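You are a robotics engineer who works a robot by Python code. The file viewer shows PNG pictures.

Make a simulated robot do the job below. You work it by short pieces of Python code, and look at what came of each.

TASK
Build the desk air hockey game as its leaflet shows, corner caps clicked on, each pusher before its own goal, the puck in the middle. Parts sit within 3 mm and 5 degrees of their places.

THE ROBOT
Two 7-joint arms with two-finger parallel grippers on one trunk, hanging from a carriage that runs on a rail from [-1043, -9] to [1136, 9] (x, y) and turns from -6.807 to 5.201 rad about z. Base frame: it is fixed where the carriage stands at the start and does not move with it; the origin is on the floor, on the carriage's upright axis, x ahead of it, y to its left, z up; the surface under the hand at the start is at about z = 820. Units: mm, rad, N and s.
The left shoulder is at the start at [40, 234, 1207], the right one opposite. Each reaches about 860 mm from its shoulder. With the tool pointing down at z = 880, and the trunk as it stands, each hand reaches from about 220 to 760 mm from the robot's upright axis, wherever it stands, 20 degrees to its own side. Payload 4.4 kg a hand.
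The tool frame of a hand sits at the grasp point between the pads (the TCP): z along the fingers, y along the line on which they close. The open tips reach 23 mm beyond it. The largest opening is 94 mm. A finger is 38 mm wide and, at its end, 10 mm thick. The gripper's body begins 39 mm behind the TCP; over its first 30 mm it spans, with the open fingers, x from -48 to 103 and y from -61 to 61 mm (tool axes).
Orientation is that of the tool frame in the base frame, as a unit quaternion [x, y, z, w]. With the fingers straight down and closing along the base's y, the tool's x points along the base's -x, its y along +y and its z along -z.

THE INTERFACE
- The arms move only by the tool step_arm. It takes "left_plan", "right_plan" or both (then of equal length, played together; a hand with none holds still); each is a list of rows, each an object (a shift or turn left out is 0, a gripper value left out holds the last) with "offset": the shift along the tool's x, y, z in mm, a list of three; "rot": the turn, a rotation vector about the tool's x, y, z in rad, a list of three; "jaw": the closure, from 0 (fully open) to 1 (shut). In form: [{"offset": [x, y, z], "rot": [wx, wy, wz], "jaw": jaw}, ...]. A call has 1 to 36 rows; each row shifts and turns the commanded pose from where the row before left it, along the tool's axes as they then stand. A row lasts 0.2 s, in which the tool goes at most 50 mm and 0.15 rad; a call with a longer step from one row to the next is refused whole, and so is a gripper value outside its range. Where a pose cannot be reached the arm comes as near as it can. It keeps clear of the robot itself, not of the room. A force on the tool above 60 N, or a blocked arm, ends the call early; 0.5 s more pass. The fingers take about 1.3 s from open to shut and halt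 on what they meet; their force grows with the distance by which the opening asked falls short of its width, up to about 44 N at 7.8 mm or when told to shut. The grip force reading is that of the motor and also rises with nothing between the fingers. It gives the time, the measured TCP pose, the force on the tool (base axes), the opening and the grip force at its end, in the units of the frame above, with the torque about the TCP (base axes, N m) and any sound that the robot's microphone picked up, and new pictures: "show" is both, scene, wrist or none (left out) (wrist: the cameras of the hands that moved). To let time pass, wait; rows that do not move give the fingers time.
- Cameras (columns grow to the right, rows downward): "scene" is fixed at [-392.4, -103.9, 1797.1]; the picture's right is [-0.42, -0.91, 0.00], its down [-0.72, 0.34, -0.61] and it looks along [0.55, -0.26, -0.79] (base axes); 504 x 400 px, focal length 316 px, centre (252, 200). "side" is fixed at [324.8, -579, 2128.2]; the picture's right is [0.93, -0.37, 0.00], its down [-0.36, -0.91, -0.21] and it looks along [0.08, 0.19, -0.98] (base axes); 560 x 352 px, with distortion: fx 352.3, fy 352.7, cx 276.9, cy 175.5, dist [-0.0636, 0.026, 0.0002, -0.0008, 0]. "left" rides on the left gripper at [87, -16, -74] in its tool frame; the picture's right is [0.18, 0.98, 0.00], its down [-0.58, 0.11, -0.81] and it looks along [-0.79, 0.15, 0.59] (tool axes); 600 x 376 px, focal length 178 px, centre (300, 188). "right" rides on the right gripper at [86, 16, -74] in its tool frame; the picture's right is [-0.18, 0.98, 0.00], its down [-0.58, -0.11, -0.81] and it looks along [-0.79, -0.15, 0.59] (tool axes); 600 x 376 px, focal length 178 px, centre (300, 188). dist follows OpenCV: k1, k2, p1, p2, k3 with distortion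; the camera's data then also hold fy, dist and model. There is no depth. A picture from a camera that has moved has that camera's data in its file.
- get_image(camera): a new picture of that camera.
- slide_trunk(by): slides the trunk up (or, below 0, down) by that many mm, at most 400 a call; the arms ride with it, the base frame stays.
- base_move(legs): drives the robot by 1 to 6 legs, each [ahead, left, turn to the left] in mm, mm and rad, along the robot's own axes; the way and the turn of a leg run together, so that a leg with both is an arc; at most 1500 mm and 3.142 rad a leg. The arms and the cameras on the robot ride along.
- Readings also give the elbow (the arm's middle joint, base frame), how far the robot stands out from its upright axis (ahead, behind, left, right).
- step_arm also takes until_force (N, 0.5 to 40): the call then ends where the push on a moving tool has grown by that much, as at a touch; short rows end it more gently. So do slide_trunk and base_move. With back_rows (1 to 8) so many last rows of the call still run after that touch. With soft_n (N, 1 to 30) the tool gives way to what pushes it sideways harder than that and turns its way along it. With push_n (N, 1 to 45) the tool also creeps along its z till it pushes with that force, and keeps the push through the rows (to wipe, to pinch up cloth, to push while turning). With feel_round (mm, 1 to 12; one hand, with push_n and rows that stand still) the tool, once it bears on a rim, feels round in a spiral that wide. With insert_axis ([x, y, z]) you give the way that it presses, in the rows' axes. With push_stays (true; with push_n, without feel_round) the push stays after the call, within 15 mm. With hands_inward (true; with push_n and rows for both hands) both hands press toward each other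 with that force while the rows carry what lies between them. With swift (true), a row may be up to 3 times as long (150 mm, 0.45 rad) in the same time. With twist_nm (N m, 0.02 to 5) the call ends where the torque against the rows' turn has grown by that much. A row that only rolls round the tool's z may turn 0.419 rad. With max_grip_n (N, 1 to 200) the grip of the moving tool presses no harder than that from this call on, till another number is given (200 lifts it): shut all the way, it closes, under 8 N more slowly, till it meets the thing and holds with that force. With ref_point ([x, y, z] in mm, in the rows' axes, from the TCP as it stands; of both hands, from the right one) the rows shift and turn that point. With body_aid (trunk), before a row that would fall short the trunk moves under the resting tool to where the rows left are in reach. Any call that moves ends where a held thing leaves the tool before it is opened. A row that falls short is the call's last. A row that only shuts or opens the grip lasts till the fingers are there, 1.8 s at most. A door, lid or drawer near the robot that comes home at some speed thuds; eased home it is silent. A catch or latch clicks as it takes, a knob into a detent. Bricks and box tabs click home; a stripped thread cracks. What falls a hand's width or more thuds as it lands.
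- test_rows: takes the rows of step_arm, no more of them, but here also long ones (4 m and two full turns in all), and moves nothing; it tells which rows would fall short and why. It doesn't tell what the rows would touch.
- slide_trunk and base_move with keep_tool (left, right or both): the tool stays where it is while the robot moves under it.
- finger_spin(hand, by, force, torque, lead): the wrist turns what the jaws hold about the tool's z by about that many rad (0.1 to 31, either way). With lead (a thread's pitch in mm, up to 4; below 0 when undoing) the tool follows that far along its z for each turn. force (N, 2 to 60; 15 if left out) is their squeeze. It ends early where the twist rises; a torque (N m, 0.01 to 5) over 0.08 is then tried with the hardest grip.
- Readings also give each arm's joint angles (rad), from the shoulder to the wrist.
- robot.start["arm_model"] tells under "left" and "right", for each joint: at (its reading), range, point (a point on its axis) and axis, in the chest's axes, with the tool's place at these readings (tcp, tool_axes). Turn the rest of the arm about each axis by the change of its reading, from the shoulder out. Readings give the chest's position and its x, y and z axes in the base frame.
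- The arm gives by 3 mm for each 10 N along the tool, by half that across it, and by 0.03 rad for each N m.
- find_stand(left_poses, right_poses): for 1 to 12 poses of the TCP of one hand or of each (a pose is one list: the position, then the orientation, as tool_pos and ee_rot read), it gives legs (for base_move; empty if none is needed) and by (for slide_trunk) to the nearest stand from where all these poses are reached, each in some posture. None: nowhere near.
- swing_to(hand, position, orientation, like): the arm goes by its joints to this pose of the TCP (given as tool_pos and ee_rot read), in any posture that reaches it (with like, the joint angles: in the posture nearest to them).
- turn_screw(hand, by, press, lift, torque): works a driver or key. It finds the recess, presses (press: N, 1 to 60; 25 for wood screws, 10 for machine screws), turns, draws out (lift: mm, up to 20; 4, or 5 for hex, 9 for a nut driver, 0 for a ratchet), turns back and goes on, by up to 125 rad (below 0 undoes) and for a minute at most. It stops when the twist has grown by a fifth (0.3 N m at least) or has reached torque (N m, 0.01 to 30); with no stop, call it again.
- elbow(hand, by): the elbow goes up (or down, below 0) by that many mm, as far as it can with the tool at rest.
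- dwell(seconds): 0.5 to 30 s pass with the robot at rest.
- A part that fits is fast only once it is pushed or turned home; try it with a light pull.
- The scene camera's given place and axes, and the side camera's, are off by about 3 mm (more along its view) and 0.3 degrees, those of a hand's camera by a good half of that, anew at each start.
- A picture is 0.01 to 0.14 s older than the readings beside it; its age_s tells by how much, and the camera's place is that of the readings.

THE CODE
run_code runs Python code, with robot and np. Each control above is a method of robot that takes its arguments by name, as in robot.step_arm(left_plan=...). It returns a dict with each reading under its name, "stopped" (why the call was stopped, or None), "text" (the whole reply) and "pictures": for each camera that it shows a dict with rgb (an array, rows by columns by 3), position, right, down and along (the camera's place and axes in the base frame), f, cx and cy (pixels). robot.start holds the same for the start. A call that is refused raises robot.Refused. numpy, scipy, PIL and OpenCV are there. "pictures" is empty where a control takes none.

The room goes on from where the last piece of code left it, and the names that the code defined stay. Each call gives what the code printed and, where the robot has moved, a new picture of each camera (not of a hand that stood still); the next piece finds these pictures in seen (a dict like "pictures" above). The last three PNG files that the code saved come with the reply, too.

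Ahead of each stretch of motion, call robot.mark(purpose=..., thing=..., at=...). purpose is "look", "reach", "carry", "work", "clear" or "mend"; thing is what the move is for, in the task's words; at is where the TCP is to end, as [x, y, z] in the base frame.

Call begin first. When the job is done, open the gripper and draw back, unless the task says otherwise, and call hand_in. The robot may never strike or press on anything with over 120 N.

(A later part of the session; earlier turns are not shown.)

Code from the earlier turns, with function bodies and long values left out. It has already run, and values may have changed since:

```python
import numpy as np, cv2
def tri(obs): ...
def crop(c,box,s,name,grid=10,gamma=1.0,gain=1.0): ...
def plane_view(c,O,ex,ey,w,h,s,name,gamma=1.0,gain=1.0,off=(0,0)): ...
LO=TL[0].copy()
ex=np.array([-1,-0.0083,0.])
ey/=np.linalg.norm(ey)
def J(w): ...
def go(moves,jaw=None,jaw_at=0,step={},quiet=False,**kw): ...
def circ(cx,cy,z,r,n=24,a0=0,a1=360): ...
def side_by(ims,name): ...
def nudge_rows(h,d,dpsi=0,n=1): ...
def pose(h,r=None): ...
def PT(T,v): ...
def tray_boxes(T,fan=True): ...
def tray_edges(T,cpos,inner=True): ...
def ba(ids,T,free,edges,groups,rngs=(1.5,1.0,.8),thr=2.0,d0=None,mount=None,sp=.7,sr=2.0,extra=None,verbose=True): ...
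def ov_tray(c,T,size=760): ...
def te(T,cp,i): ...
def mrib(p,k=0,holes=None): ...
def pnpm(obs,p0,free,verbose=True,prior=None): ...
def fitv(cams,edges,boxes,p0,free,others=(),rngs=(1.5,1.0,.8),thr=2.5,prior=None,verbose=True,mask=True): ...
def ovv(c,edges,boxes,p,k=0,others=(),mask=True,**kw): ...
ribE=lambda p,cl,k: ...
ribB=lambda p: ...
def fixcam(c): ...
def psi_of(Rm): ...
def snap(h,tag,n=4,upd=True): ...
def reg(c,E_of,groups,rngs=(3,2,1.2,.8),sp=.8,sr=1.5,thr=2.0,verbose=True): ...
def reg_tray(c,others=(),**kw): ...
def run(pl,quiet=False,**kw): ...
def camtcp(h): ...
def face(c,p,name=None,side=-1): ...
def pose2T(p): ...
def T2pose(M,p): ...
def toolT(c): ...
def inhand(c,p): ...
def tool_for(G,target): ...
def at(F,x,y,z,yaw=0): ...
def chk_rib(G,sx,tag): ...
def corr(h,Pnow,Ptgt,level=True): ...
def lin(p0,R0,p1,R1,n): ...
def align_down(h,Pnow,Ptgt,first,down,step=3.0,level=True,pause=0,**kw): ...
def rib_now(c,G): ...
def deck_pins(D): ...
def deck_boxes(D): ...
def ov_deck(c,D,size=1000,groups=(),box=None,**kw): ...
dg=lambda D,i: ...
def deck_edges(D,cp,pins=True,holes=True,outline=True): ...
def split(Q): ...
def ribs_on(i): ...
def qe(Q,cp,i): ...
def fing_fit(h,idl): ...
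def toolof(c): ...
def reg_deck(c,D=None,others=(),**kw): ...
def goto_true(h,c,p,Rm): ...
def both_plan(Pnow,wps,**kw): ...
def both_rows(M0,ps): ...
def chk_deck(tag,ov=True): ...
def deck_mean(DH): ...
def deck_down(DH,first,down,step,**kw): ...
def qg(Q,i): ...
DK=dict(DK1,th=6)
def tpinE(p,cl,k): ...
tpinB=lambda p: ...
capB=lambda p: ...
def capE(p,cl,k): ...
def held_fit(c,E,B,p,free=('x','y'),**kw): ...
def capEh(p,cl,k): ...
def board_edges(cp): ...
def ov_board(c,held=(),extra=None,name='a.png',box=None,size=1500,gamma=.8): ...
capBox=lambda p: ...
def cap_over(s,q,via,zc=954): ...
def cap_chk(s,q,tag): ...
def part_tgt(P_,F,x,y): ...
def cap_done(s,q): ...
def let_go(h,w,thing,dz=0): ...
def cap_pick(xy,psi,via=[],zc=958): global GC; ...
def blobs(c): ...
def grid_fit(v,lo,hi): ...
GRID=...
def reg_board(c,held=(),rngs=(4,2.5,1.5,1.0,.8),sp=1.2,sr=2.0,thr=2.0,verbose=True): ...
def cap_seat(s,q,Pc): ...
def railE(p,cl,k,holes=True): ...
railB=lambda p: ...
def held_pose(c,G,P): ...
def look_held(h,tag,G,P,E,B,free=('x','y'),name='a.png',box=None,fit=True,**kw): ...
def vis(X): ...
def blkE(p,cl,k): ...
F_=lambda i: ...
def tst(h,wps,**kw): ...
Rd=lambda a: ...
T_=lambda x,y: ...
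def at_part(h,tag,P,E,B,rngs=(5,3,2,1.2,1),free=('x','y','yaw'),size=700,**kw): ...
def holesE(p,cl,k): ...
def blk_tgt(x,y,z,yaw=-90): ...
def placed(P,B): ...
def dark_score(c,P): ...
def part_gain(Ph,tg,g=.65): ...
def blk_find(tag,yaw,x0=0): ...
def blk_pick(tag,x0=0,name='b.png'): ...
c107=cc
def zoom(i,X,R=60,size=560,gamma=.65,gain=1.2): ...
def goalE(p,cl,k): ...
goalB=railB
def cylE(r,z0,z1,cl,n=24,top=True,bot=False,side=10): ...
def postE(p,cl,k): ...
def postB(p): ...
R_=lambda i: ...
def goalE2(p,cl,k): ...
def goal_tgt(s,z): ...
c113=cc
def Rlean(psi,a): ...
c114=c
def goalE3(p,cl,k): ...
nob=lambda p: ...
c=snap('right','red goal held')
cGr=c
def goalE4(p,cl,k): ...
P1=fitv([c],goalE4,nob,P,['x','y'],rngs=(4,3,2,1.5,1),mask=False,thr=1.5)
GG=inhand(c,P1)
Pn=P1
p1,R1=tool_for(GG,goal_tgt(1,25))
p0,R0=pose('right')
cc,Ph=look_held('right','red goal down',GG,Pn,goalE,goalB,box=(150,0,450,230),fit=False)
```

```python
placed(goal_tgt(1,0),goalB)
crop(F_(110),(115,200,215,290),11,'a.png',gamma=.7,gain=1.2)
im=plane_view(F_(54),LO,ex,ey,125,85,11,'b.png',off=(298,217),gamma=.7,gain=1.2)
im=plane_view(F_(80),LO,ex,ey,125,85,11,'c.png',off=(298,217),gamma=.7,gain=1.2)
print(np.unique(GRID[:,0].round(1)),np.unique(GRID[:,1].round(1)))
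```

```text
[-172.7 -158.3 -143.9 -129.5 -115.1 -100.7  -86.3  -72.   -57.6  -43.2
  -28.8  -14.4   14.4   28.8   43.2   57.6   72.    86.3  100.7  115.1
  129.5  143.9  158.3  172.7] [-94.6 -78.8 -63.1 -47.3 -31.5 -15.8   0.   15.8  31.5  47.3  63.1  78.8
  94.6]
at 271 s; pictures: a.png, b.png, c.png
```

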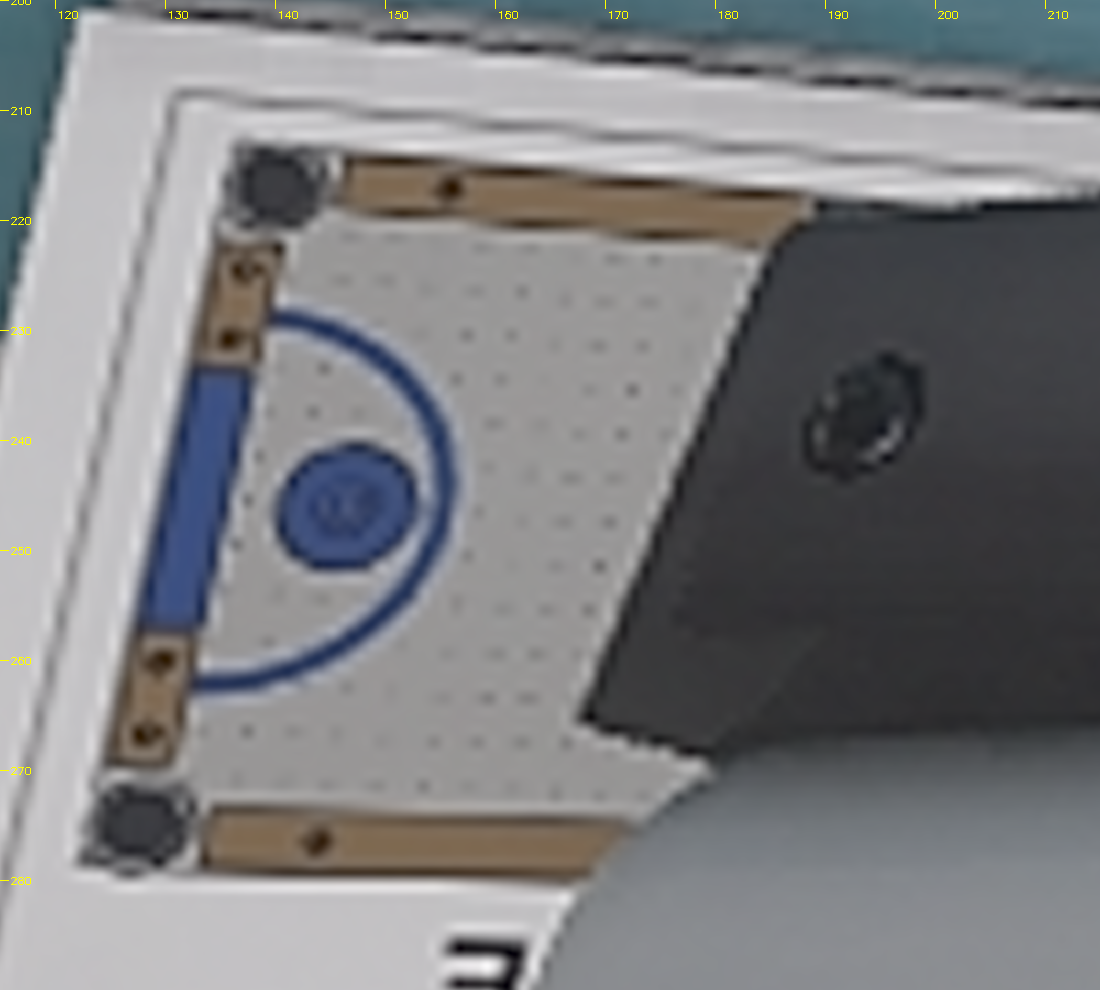

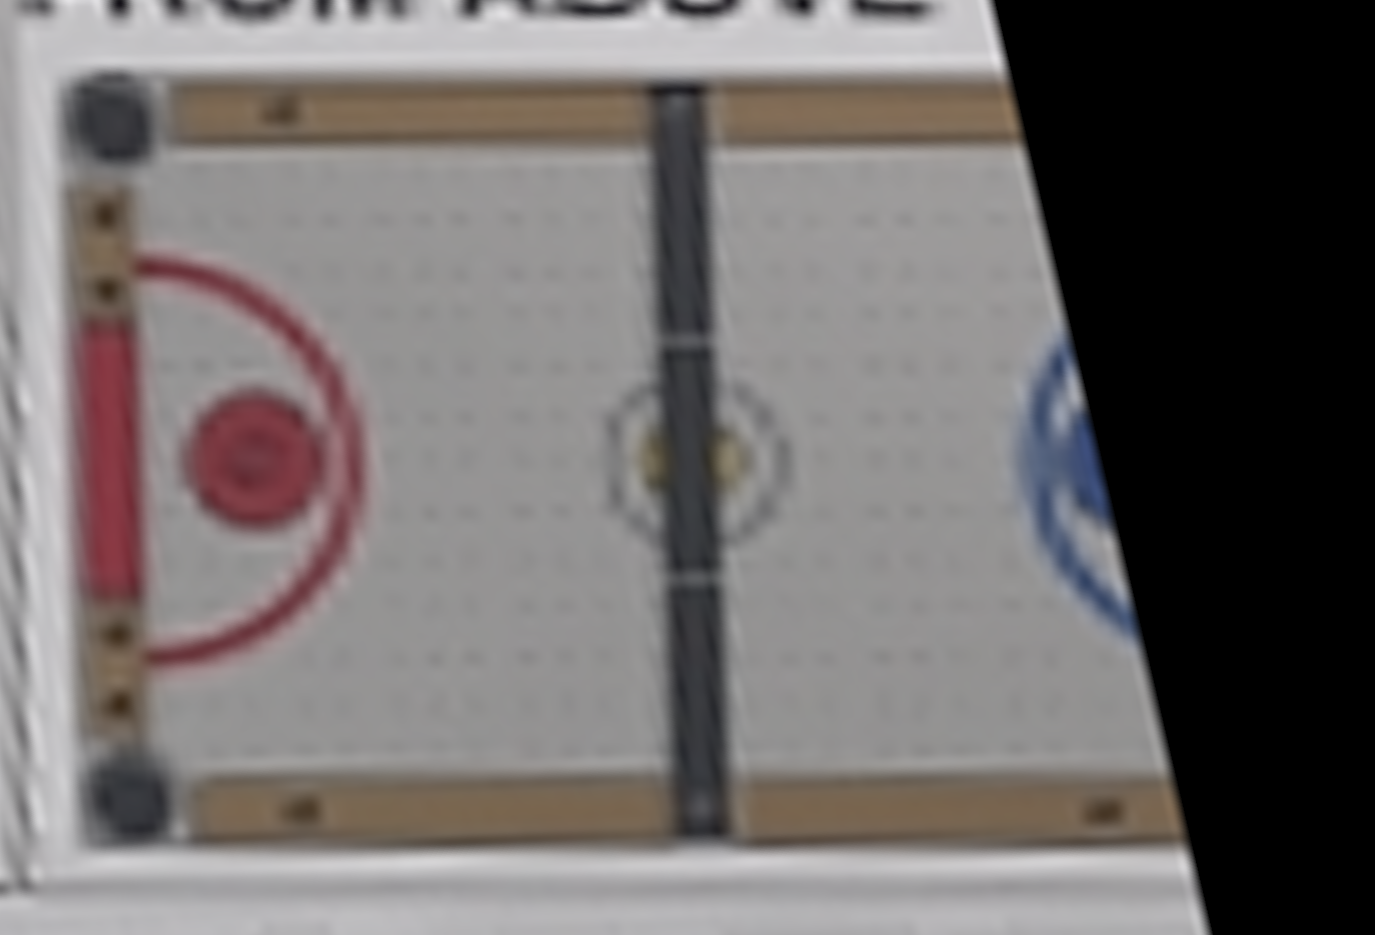

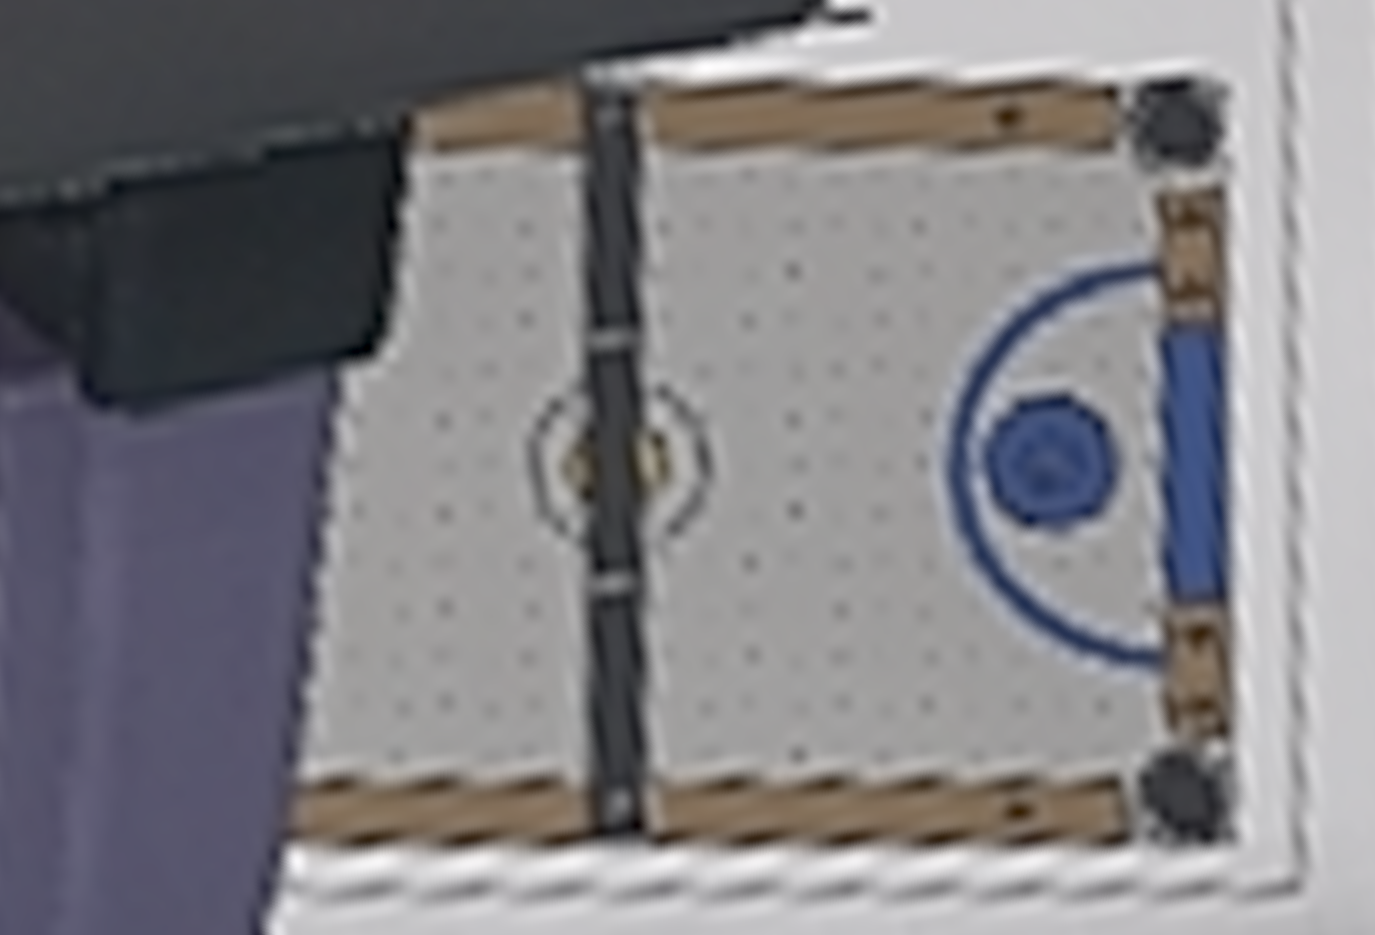

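```python
def hom(src,dst,q):
    H,_=cv2.findHomography(np.array(src,float),np.array(dst,float));f=lambda p:cv2.perspectiveTransform(np.array([p],float),H)[0]
    print('res',np.abs(f(src)-dst).max().round(2),'->',f(q).round(2).tolist());return H
KP=[(130,114),(130,-114),(189,80),(189,56),(189,-56),(189,-80),(185,110),(185,-110)]
Ha=hom([(451,189),(318,843),(245,270),(230,339),(161,661),(146,733),(281,189),(141,826)],KP,[(347,507),(277,510),(417,504),(446,500)])
Hc=hom([(1008,118),(1018,811),(1185,213),(1187,287),(1197,637),(1195,708),(1178,128),(1183,795),(620,463),(619,804)],KP+[(0,0),(0,-110)],[(1051,461),(985,461),(1117,461),(961,463)])
Hb=hom([(281,112),(301,810),(104,214),(108,289),(117,635),(119,704),(114,123),(133,799),(695,462),(1103,810)],KP+[(0,0),(-130,-114)],[(256,460),(188,460),(325,460),(353,462)])
print('arc apex',DK['ax']-(DK['r1']+DK['r2'])/2)
def warp(im,H,name):
    A=np.array([[-8,0,8*205],[0,-8,8*80],[0,0,1.]]);o=cv2.warpPerspective(im,A@H,(8*105,8*160),flags=cv2.INTER_CUBIC)
    cv2.circle(o,(8*(205-142),640),8*22,(255,255,0),1);return o[300:980]
side_by([warp(crop(F_(110),(115,200,215,290),11,None,grid=0,gamma=.7,gain=1.2),Ha,''),warp(plane_view(F_(54),LO,ex,ey,125,85,11,None,off=(298,217),gamma=.7,gain=1.2),Hb,'')],'a.png')
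def pusE(p,cl,k):
    a=np.degrees(np.arctan2(cl[1],cl[0]))
    return np.vstack([circ(0,0,0,p['r'],16,a-65,a+73),circ(0,0,p['h1'],p['r'],40,a-130,a+137),circ(0,0,p['h2'],p['rs'],10,a-60,a+73),circ(0,0,p['h3'],p['rk'],12,a-75,a+88),circ(0,0,p['h'],p['rt'],14)])
def pusB(p): return [([-p['r']*.68]*2+[0],[p['r']*.68]*2+[p['h1']-.1]),([-5,-5,0],[5,5,p['h']-2])]
X,res=tri([(F_(71),526.5,128.5),(F_(70),480,103)]);print(X,res)
X,res=tri([(c107,487,128),(F_(59),108.5,136),(c113,199.5,196.5)]);print(X,res)
PU=dict(x=X[0],y=X[1],z=819.3,yaw=0,r=22,h1=6.5,h2=9,rs=9,h3=29,rk=9.5,h=X[2]-819.3,rt=5)
PUb=fitv([cGr,c114,c113,c107],pusE,pusB,PU,['x','y','r','h1','h2','rs','h3','rk','h','rt'],rngs=(3,2,1.5,1),thr=1.5)
side_by([ovv(c_,pusE,pusB,PUb,size=450) for c_ in(cGr,c114,c113,c107)],'b.png')
```

```text
res 1.08 -> [[142.31, -0.62], [163.76, -2.85], [120.68, 1.62], [111.84, 3.51]]
res 1.75 -> [[142.64, -0.08], [120.86, 0.1], [164.41, -0.25], [112.93, -0.49]]
res 0.73 -> [[142.0, 0.41], [164.08, 0.41], [119.61, 0.41], [110.54, -0.24]]
arc apex 115.6227929728436
[-132.45454603 -232.66686115  851.74568292] [array([-2.4 ,  1.63]), array([ 1.7 , -1.48])]
[  46.20446683 -328.24777791  855.58107722] [array([0.91, 0.71]), array([ 1.34, -0.56]), array([-0.1 ,  0.02])]
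{'x': 45.29, 'y': -328.74, 'z': 819.3, 'yaw': 0.0, 'r': 21.52, 'h1': 9.2, 'h2': 12.35, 'rs': 9.32, 'h3': 31.35, 'rk': 9.92, 'h': 36.87, 'rt': 4.8} n [76, 92, 91, 86] med 0.37
at 271 s; pictures: a.png, b.png
```

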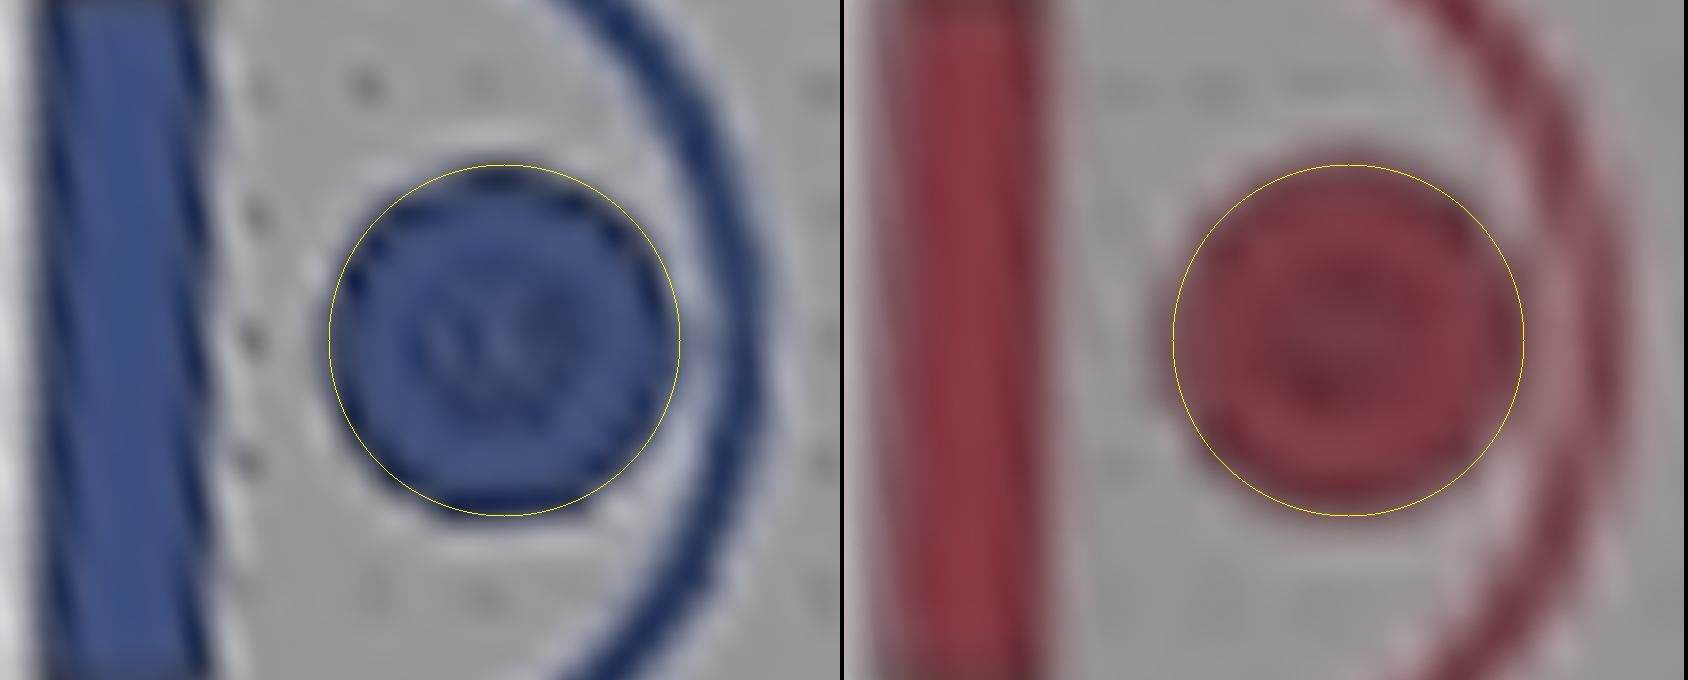

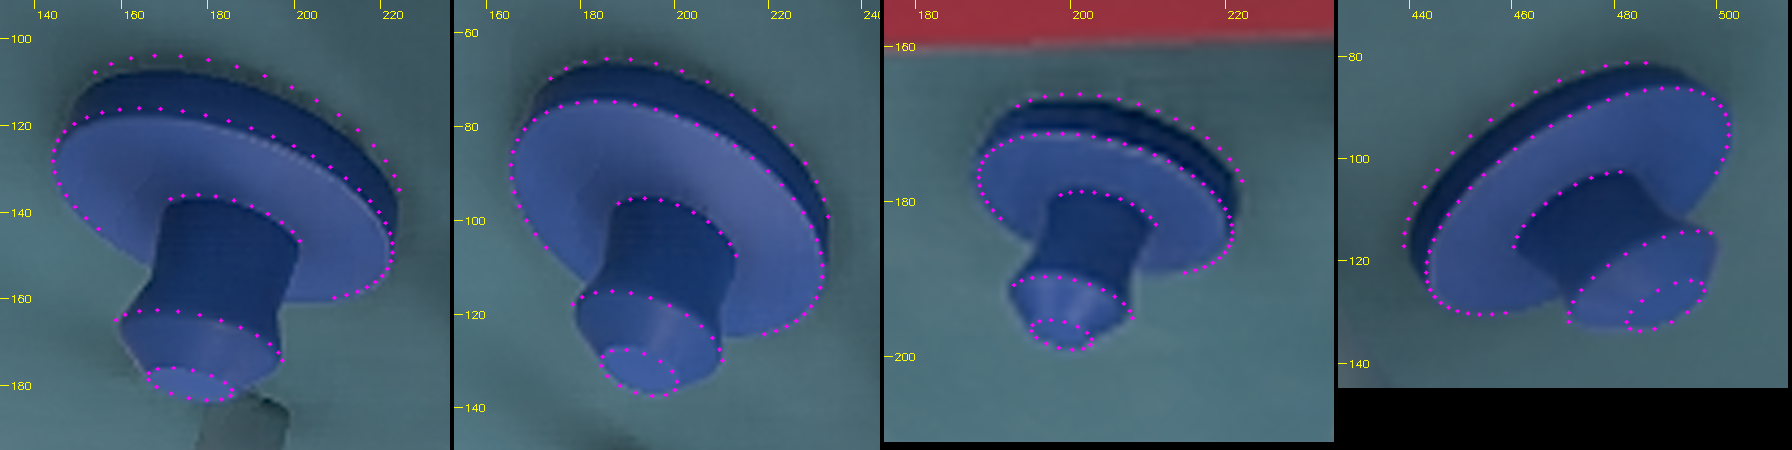

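```python
def deckview(c,s,z=0,S=4,x0=205,x1=-10,yw=130,gamma=.8):
    O=PT(DK,(s*x0,yw,z));e1=(PT(DK,(-s,0,0))-PT(DK,(0,0,0)));e2=(PT(DK,(0,-1,0))-PT(DK,(0,0,0)))
    return plane_view(c,O,e1,e2,x0-x1,2*yw,S,None,gamma=gamma)
def warp2(im,H,S=4):
    A=np.array([[-S,0,S*205],[0,-S,S*130],[0,0,1.]]);return cv2.warpPerspective(im,A@H,(S*215,S*260),flags=cv2.INTER_CUBIC)
def ticks(im,S=4):
    im=np.ascontiguousarray(im)
    for x in(180,160,140,120,100):cv2.line(im,(S*(205-x),S*120),(S*(205-x),S*140),(255,255,0),1)
    return im
side_by([ticks(warp2(plane_view(F_(80),LO,ex,ey,125,85,11,None,off=(298,217),gamma=.7,gain=1.2),Hc)),ticks(deckview(c113,-1))],'a.png')
```

```text
at 271 s; pictures: a.png
```

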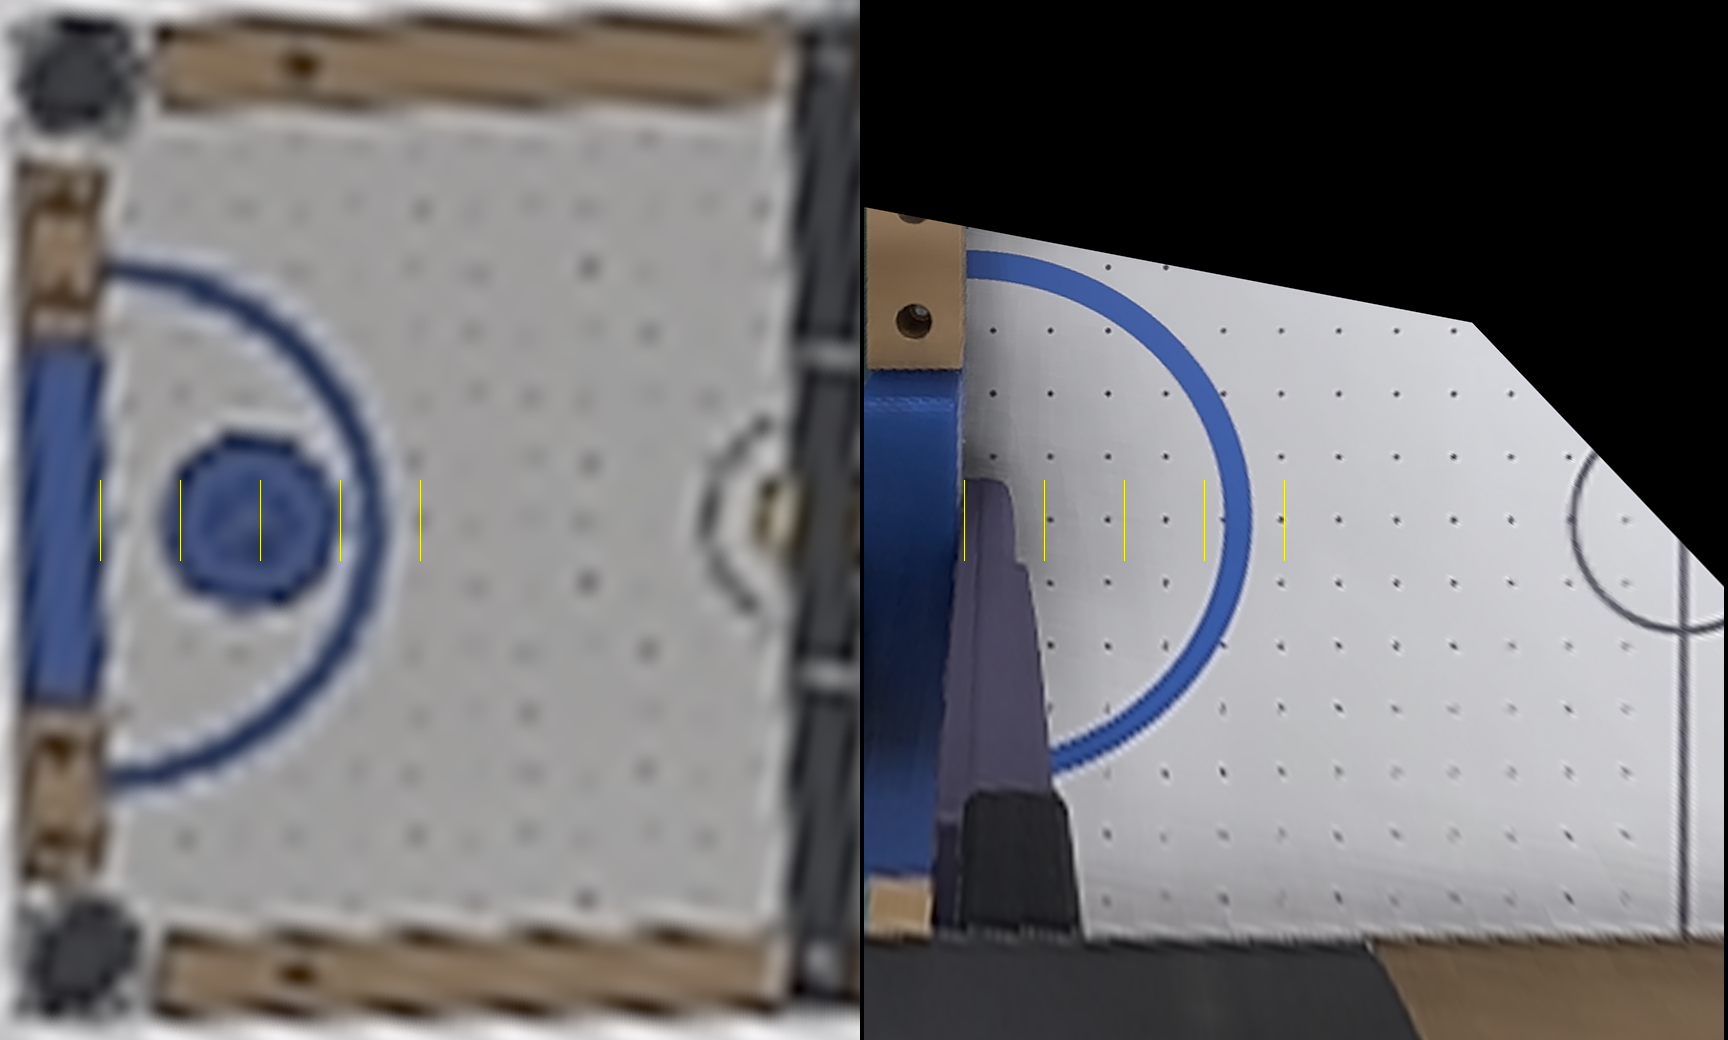

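```python
let_go('right',38,'red goal')
p0,R0=pose('right');gp=np.array([42.0,-328.7,858.5])
robot.mark(purpose='reach',thing='blue pusher',at=gp.round(1).tolist())
r=go({'right':[(p0+[0,0,55],None),((330,-250,978),Rd(45)),((90,-290,975),Rd(3)),(gp+[0,3,100],Rd(0)),(gp,None)]},blend=25)
PUb.update(z=820,h1=8.3,h2=11.6,h3=30.7,h=36.2)
c,Pn,G=at_part('right','at blue pusher',PUb,pusE,pusB,rngs=(5,3,2,1.2,1),free=('x','y'),thr=1.5)
```

```text
t 276.2 stopped: None
  right [40.9, -328.4, 857.3] psi -0.23 z [ 0.004  0.004 -1.   ] F [0.0, -0.3, -0.3] T [-0.05, -0.03, -0.01] w 38.3 g 0.1
     q [1.08, 1.002, -2.169, 1.791, 0.873, -0.721, -0.342] elbow [-139.6, -239.0, 1275.2]
  off aim right [-1.1  0.3 -1.2] [ 0.23 -0.23 -0.23]
snap 119 at blue pusher tcp [  41.2 -329.7  859. ] psi -0.19 z [0.0045 0.0008] | filter [  41.4 -328.9  858.3]
{'x': 45.47, 'y': -330.11, 'z': 820.0, 'yaw': 0.0, 'r': 21.52, 'h1': 8.3, 'h2': 11.6, 'rs': 9.32, 'h3': 30.7, 'rk': 9.92, 'h': 36.2, 'rt': 4.8} n [70] med 0.31
  in hand [-4.09 -0.46 39.01] rx 179.95 ry -0.26 yaw 179.81
at 276 s; pictures: scene, right, side, a.png
```

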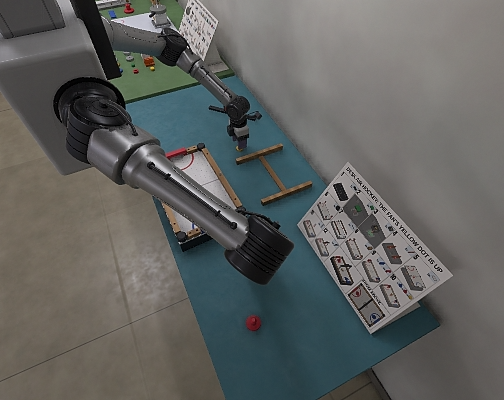

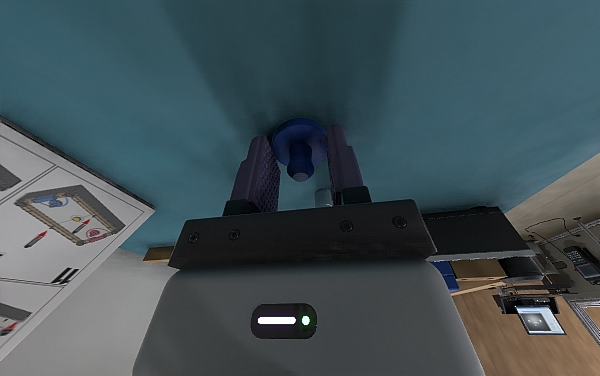

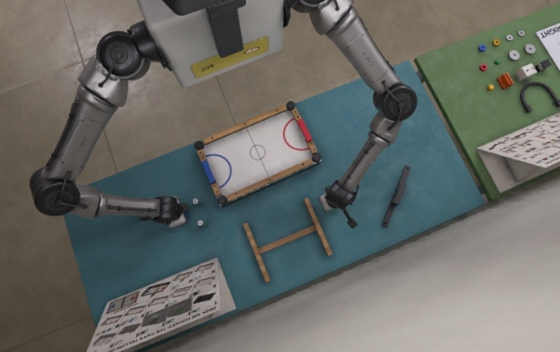

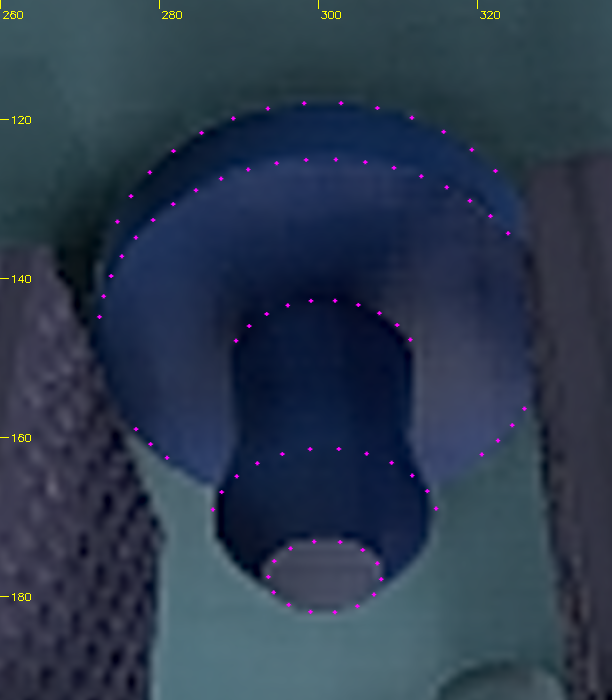

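```python
def pusE2(p,cl,k):
    a=np.degrees(np.arctan2(cl[1],cl[0]))
    return np.vstack([circ(0,0,0,p['r'],16,a-32,a+36),circ(0,0,p['h1'],p['r'],16,a-30,a+34),circ(0,0,p['h2'],p['rs'],8,a-50,a+64),circ(0,0,p['h'],p['rt'],14)])
def pus_pick(tag,Pn):
    r=run({'right_plan':[{'jaw':1.0}]},quiet=True,max_grip_n=25);print('w',r['right_grip_width'],'g',r['right_gripper_force'],r['stopped'])
    assert 15<r['right_grip_width']<22
    c=snap('right',tag);G=inhand(c,Pn);G[1,3]=.15;P=held_pose(c,G,Pn)
    P=fitv([c],pusE2,nob,P,['x','y'],rngs=(3,2,1.2,1),thr=1.2,mask=False);G=inhand(c,P);print('in hand',G[:3,3].round(2))
    ovv(c,pusE2,nob,P,name='b.png',size=500,mask=False,gamma=.5);return P,G
def pus_tgt(s,z,P,yaw): return dict(P,**at(DK,142*s,0,z,yaw),rx=0,ry=0)
Pn,GP_=pus_pick('blue pusher held',Pn)
p1,R1=tool_for(GP_,pus_tgt(-1,7,Pn,-2));p0,R0=pose('right');print(p1,psi_of(R1))
robot.mark(purpose='carry',thing='blue pusher',at=(p1-[0,0,7]).round(1).tolist())
r=go({'right':[(p0+[-2,0,115],None),(p1+[-25,-8,50],R1),(p1+[0,0,30],R1),(p1,R1)]},blend=22)
cc,Ph=look_held('right','blue pusher over place',GP_,Pn,pusE2,pusB,box=(200,50,400,220),mask=False,thr=1.2)
```

```text
w 17.8 g 25.7 None
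snap 120 blue pusher held tcp [  41.2 -329.5  859. ] psi -0.20 z [0.0047 0.0004] | filter [  41.3 -328.9  858.2]
{'x': 45.59, 'y': -329.81, 'z': 820.0, 'yaw': -0.0, 'r': 21.52, 'h1': 8.3, 'h2': 11.6, 'rs': 9.32, 'h3': 30.7, 'rk': 9.92, 'h': 36.2, 'rt': 4.8, 'rx': 0.0, 'ry': 0.0} n [48] med 0.24
in hand [-4.19 -0.29 39.03]
[ 239.9574517  -232.96261708  927.39929052] 0.14969820109080273
t 280.4 stopped: None
  right [239.6, -231.0, 927.8] psi 0.34 z [ 0.002 -0.002 -1.   ] F [0.6, -1.0, 0.6] T [-0.01, -0.01, -0.03] w 17.8 g 25.4
     q [0.995, 0.693, -2.087, 2.224, 0.628, -1.25, 0.271] elbow [-52.8, -296.5, 1215.7]
  off aim right [-0.4  2.   0.4] [-0.14  0.15  0.19]
snap 121 blue pusher over place tcp [ 240.1 -232.   929. ] psi 0.35 z [ 0.0029 -0.0007] | filter [ 239.9 -232.4  927.8]
  reg [-0.8 -0.1 -0.9  0.9  0.7 -1.4] sd [0.2 0.2 0.2 1.1 1.3 0.8] edges 68 dots 52 med 0.12 tcp [ 239.3 -232.1  928. ] psi 0.27 z [0.0021 0.0002]
{'x': 243.58, 'y': -232.42, 'z': 888.95, 'yaw': 0.47, 'r': 21.52, 'h1': 8.3, 'h2': 11.6, 'rs': 9.32, 'h3': 30.7, 'rk': 9.92, 'h': 36.2, 'rt': 4.8, 'rx': -0.02, 'ry': 0.14} n [46] med 0.20
part in deck frame [-142.73    0.84    7.56] yaw -1.88 rx -0.02 ry 0.14 in hand [-4.23 -0.36 39.03]
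at 280 s; pictures: scene, right, side, b.png, a.png
```

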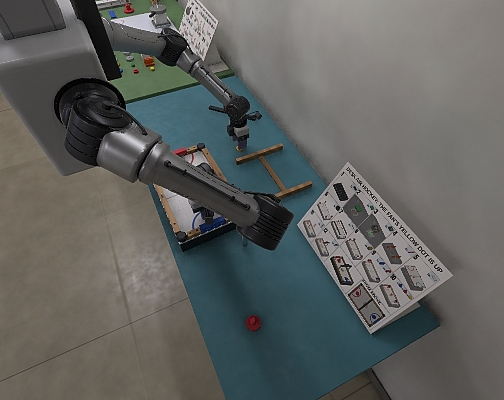

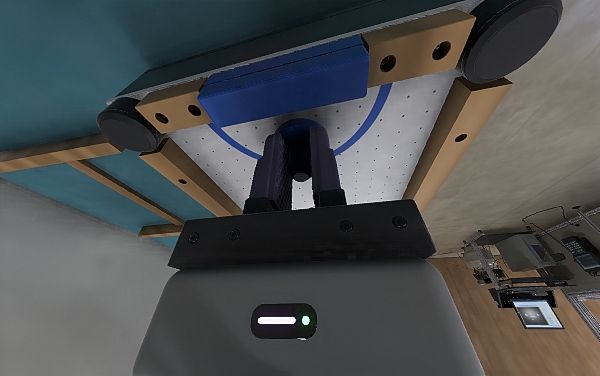

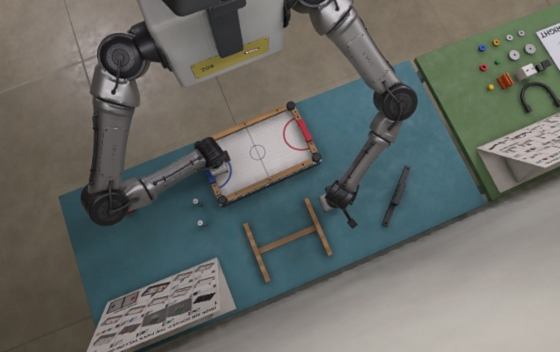

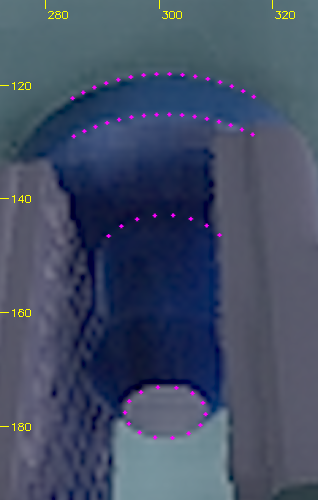

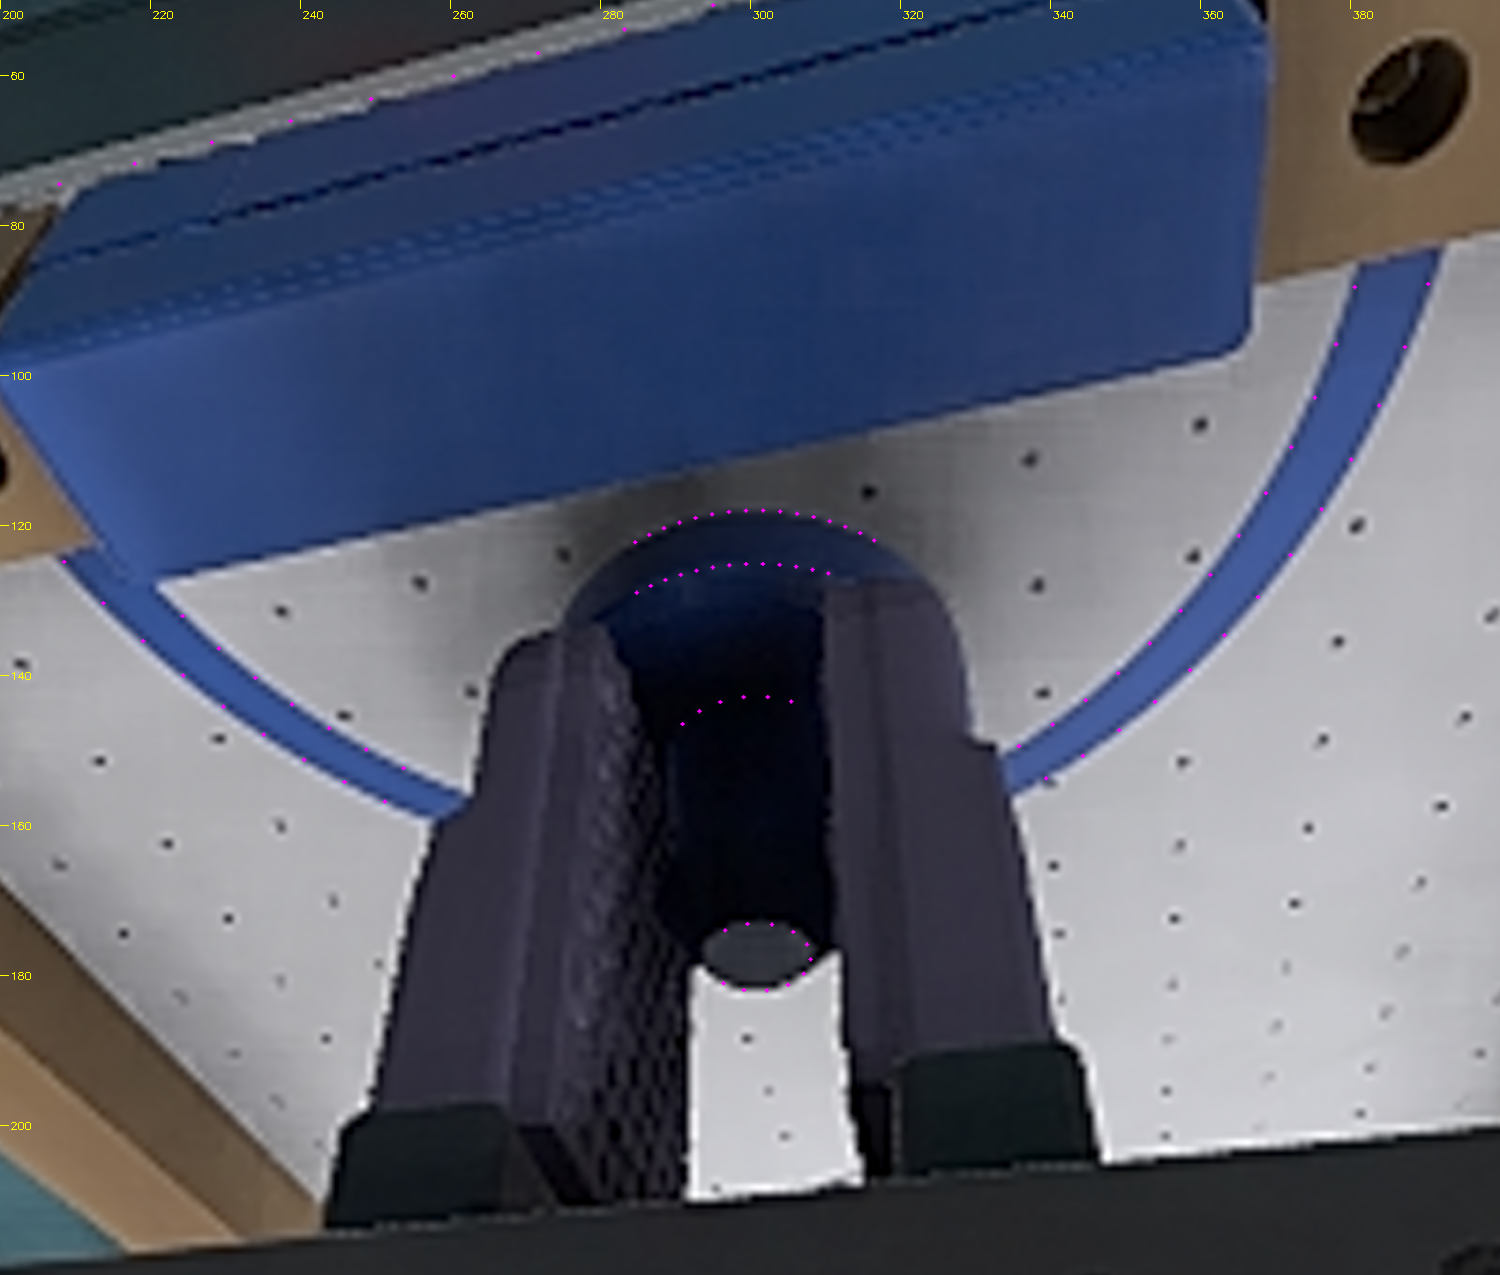

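```python
r=align_down('right',Ph,part_gain(Ph,pus_tgt(-1,0,Pn,-1.9),.6),2,9,step=3,level=False,until_force=2)
cc,Ph=look_held('right','blue pusher down',GP_,Pn,pusE2,pusB,box=(200,50,400,220),mask=False,thr=1.2)
```

```text
shift [ 0.46 -0.48 -2.  ] turn [-0. -0. -0.]
t 281.9 stopped: stopped in row 4 (right hand): the force on the tool changed by as much as was asked; the commanded pose now lies on the row's line, as far along as the tool got
  right [241.2, -232.9, 919.1] psi 0.34 z [ 0.002 -0.002 -1.   ] F [-0.1, 0.3, 0.0] T [0.02, -0.01, 0.01] w 17.8 g 25.7
     q [0.991, 0.682, -2.1, 2.197, 0.62, -1.227, 0.272] elbow [-51.8, -295.6, 1216.4]
snap 122 blue pusher down tcp [ 240.1 -233.1  919.9] psi 0.30 z [ 0.0023 -0.0007] | filter [ 240.5 -233.1  919.6]
  reg [-1.   0.1 -0.2  0.5  0.4 -0.2] sd [0.2 0.2 0.2 1.1 1.3 0.8] edges 60 dots 47 med 0.13 tcp [ 239.1 -233.1  919.7] psi 0.29 z [ 0.0019 -0.0002]
{'x': 243.34, 'y': -233.41, 'z': 880.71, 'yaw': 0.49, 'r': 21.52, 'h1': 8.3, 'h2': 11.6, 'rs': 9.32, 'h3': 30.7, 'rk': 9.92, 'h': 36.2, 'rt': 4.8, 'rx': -0.04, 'ry': 0.16} n [40] med 0.20
part in deck frame [-143.     -0.15   -0.68] yaw -1.86 rx -0.04 ry 0.16 in hand [-4.2  -0.36 39.03]
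at 282 s; pictures: scene, right, side, a.png
```

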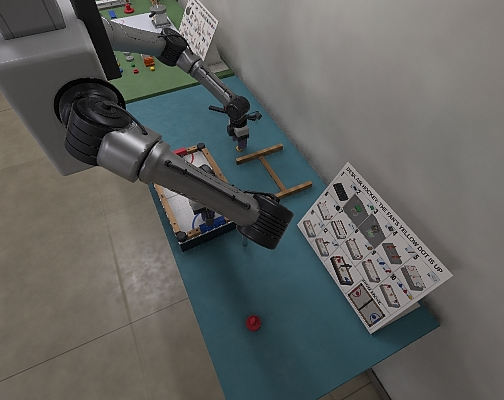

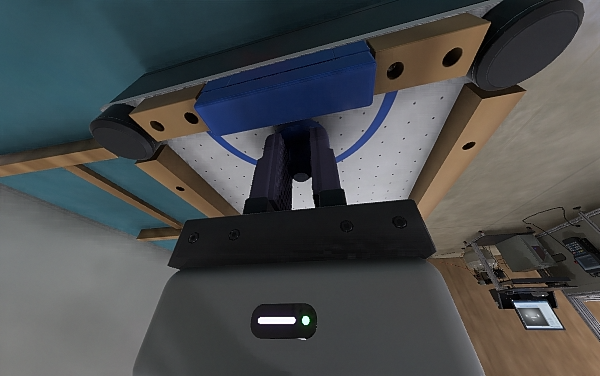

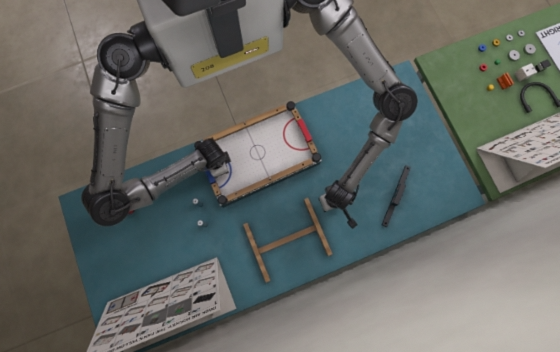

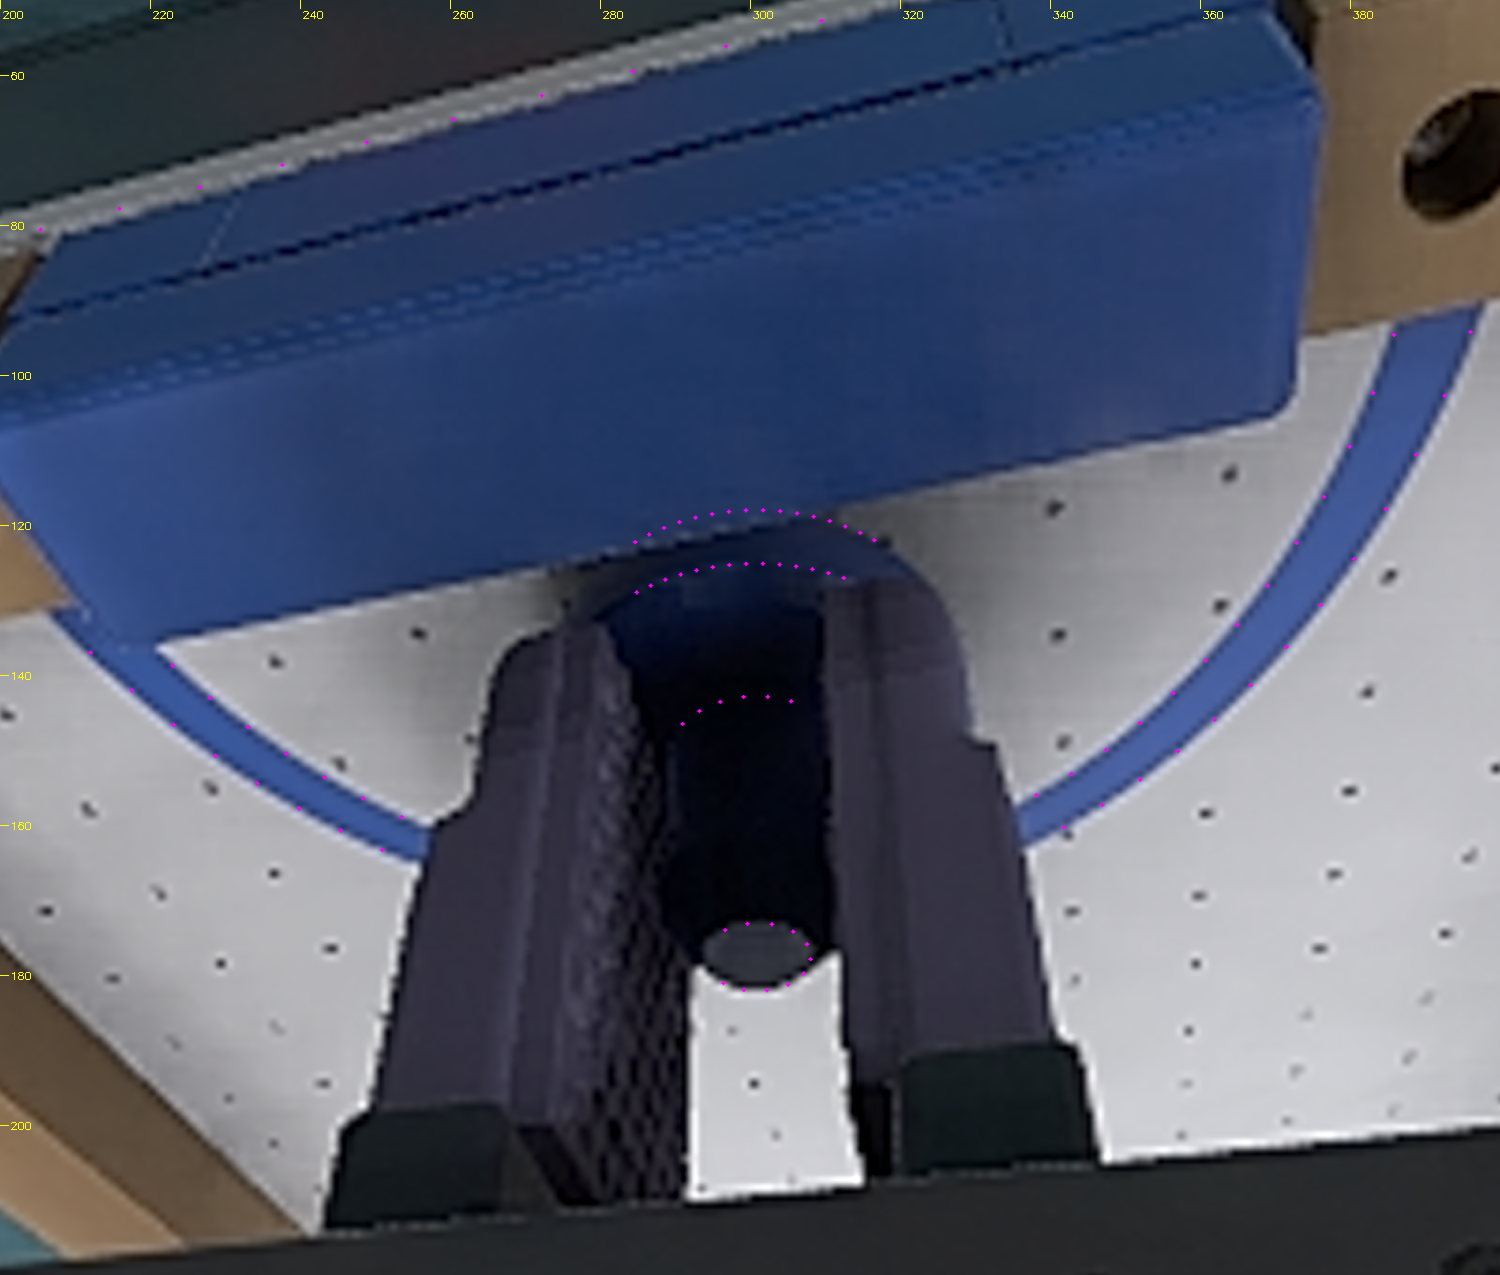

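```python
GP_[:3,3]=[-3.6,-.25,38.4]
r=run({'right_plan':nudge_rows('right',[1.6,.2,0])})
cc,Ph=look_held('right','blue pusher slid',GP_,Pn,pusE2,pusB,box=(200,50,400,220),fit=False)
```

```text
t 282.4 stopped: None
  right [242.3, -232.4, 918.8] psi 0.46 z [ 0.002 -0.002 -1.   ] F [0.8, 0.2, 1.2] T [-0.01, 0.02, 0.03] w 17.8 g 25.4
     q [0.99, 0.679, -2.1, 2.197, 0.62, -1.23, 0.274] elbow [-49.4, -297.2, 1213.1]
  off aim right [ 0.2  0.5 -0.8] [-0.12  0.13  0.27]
snap 123 blue pusher slid tcp [ 242.8 -232.3  919.7] psi 0.31 z [0.002  0.0004] | filter [ 242.3 -232.6  919.5]
  reg [-2.3 -0.2  0.1 -0.6  0.2 -0.4] sd [0.1 0.2 0.2 1.1 1.3 0.8] edges 68 dots 48 med 0.16 tcp [ 240.5 -232.6  919.7] psi 0.28 z [ 0.0018 -0.0002]
part in deck frame [-1.4218e+02  4.1000e-01 -4.0000e-02] yaw -1.87 rx -0.04 ry 0.17 in hand [-3.6  -0.25 38.4 ]
at 282 s; pictures: scene, side, a.png
```

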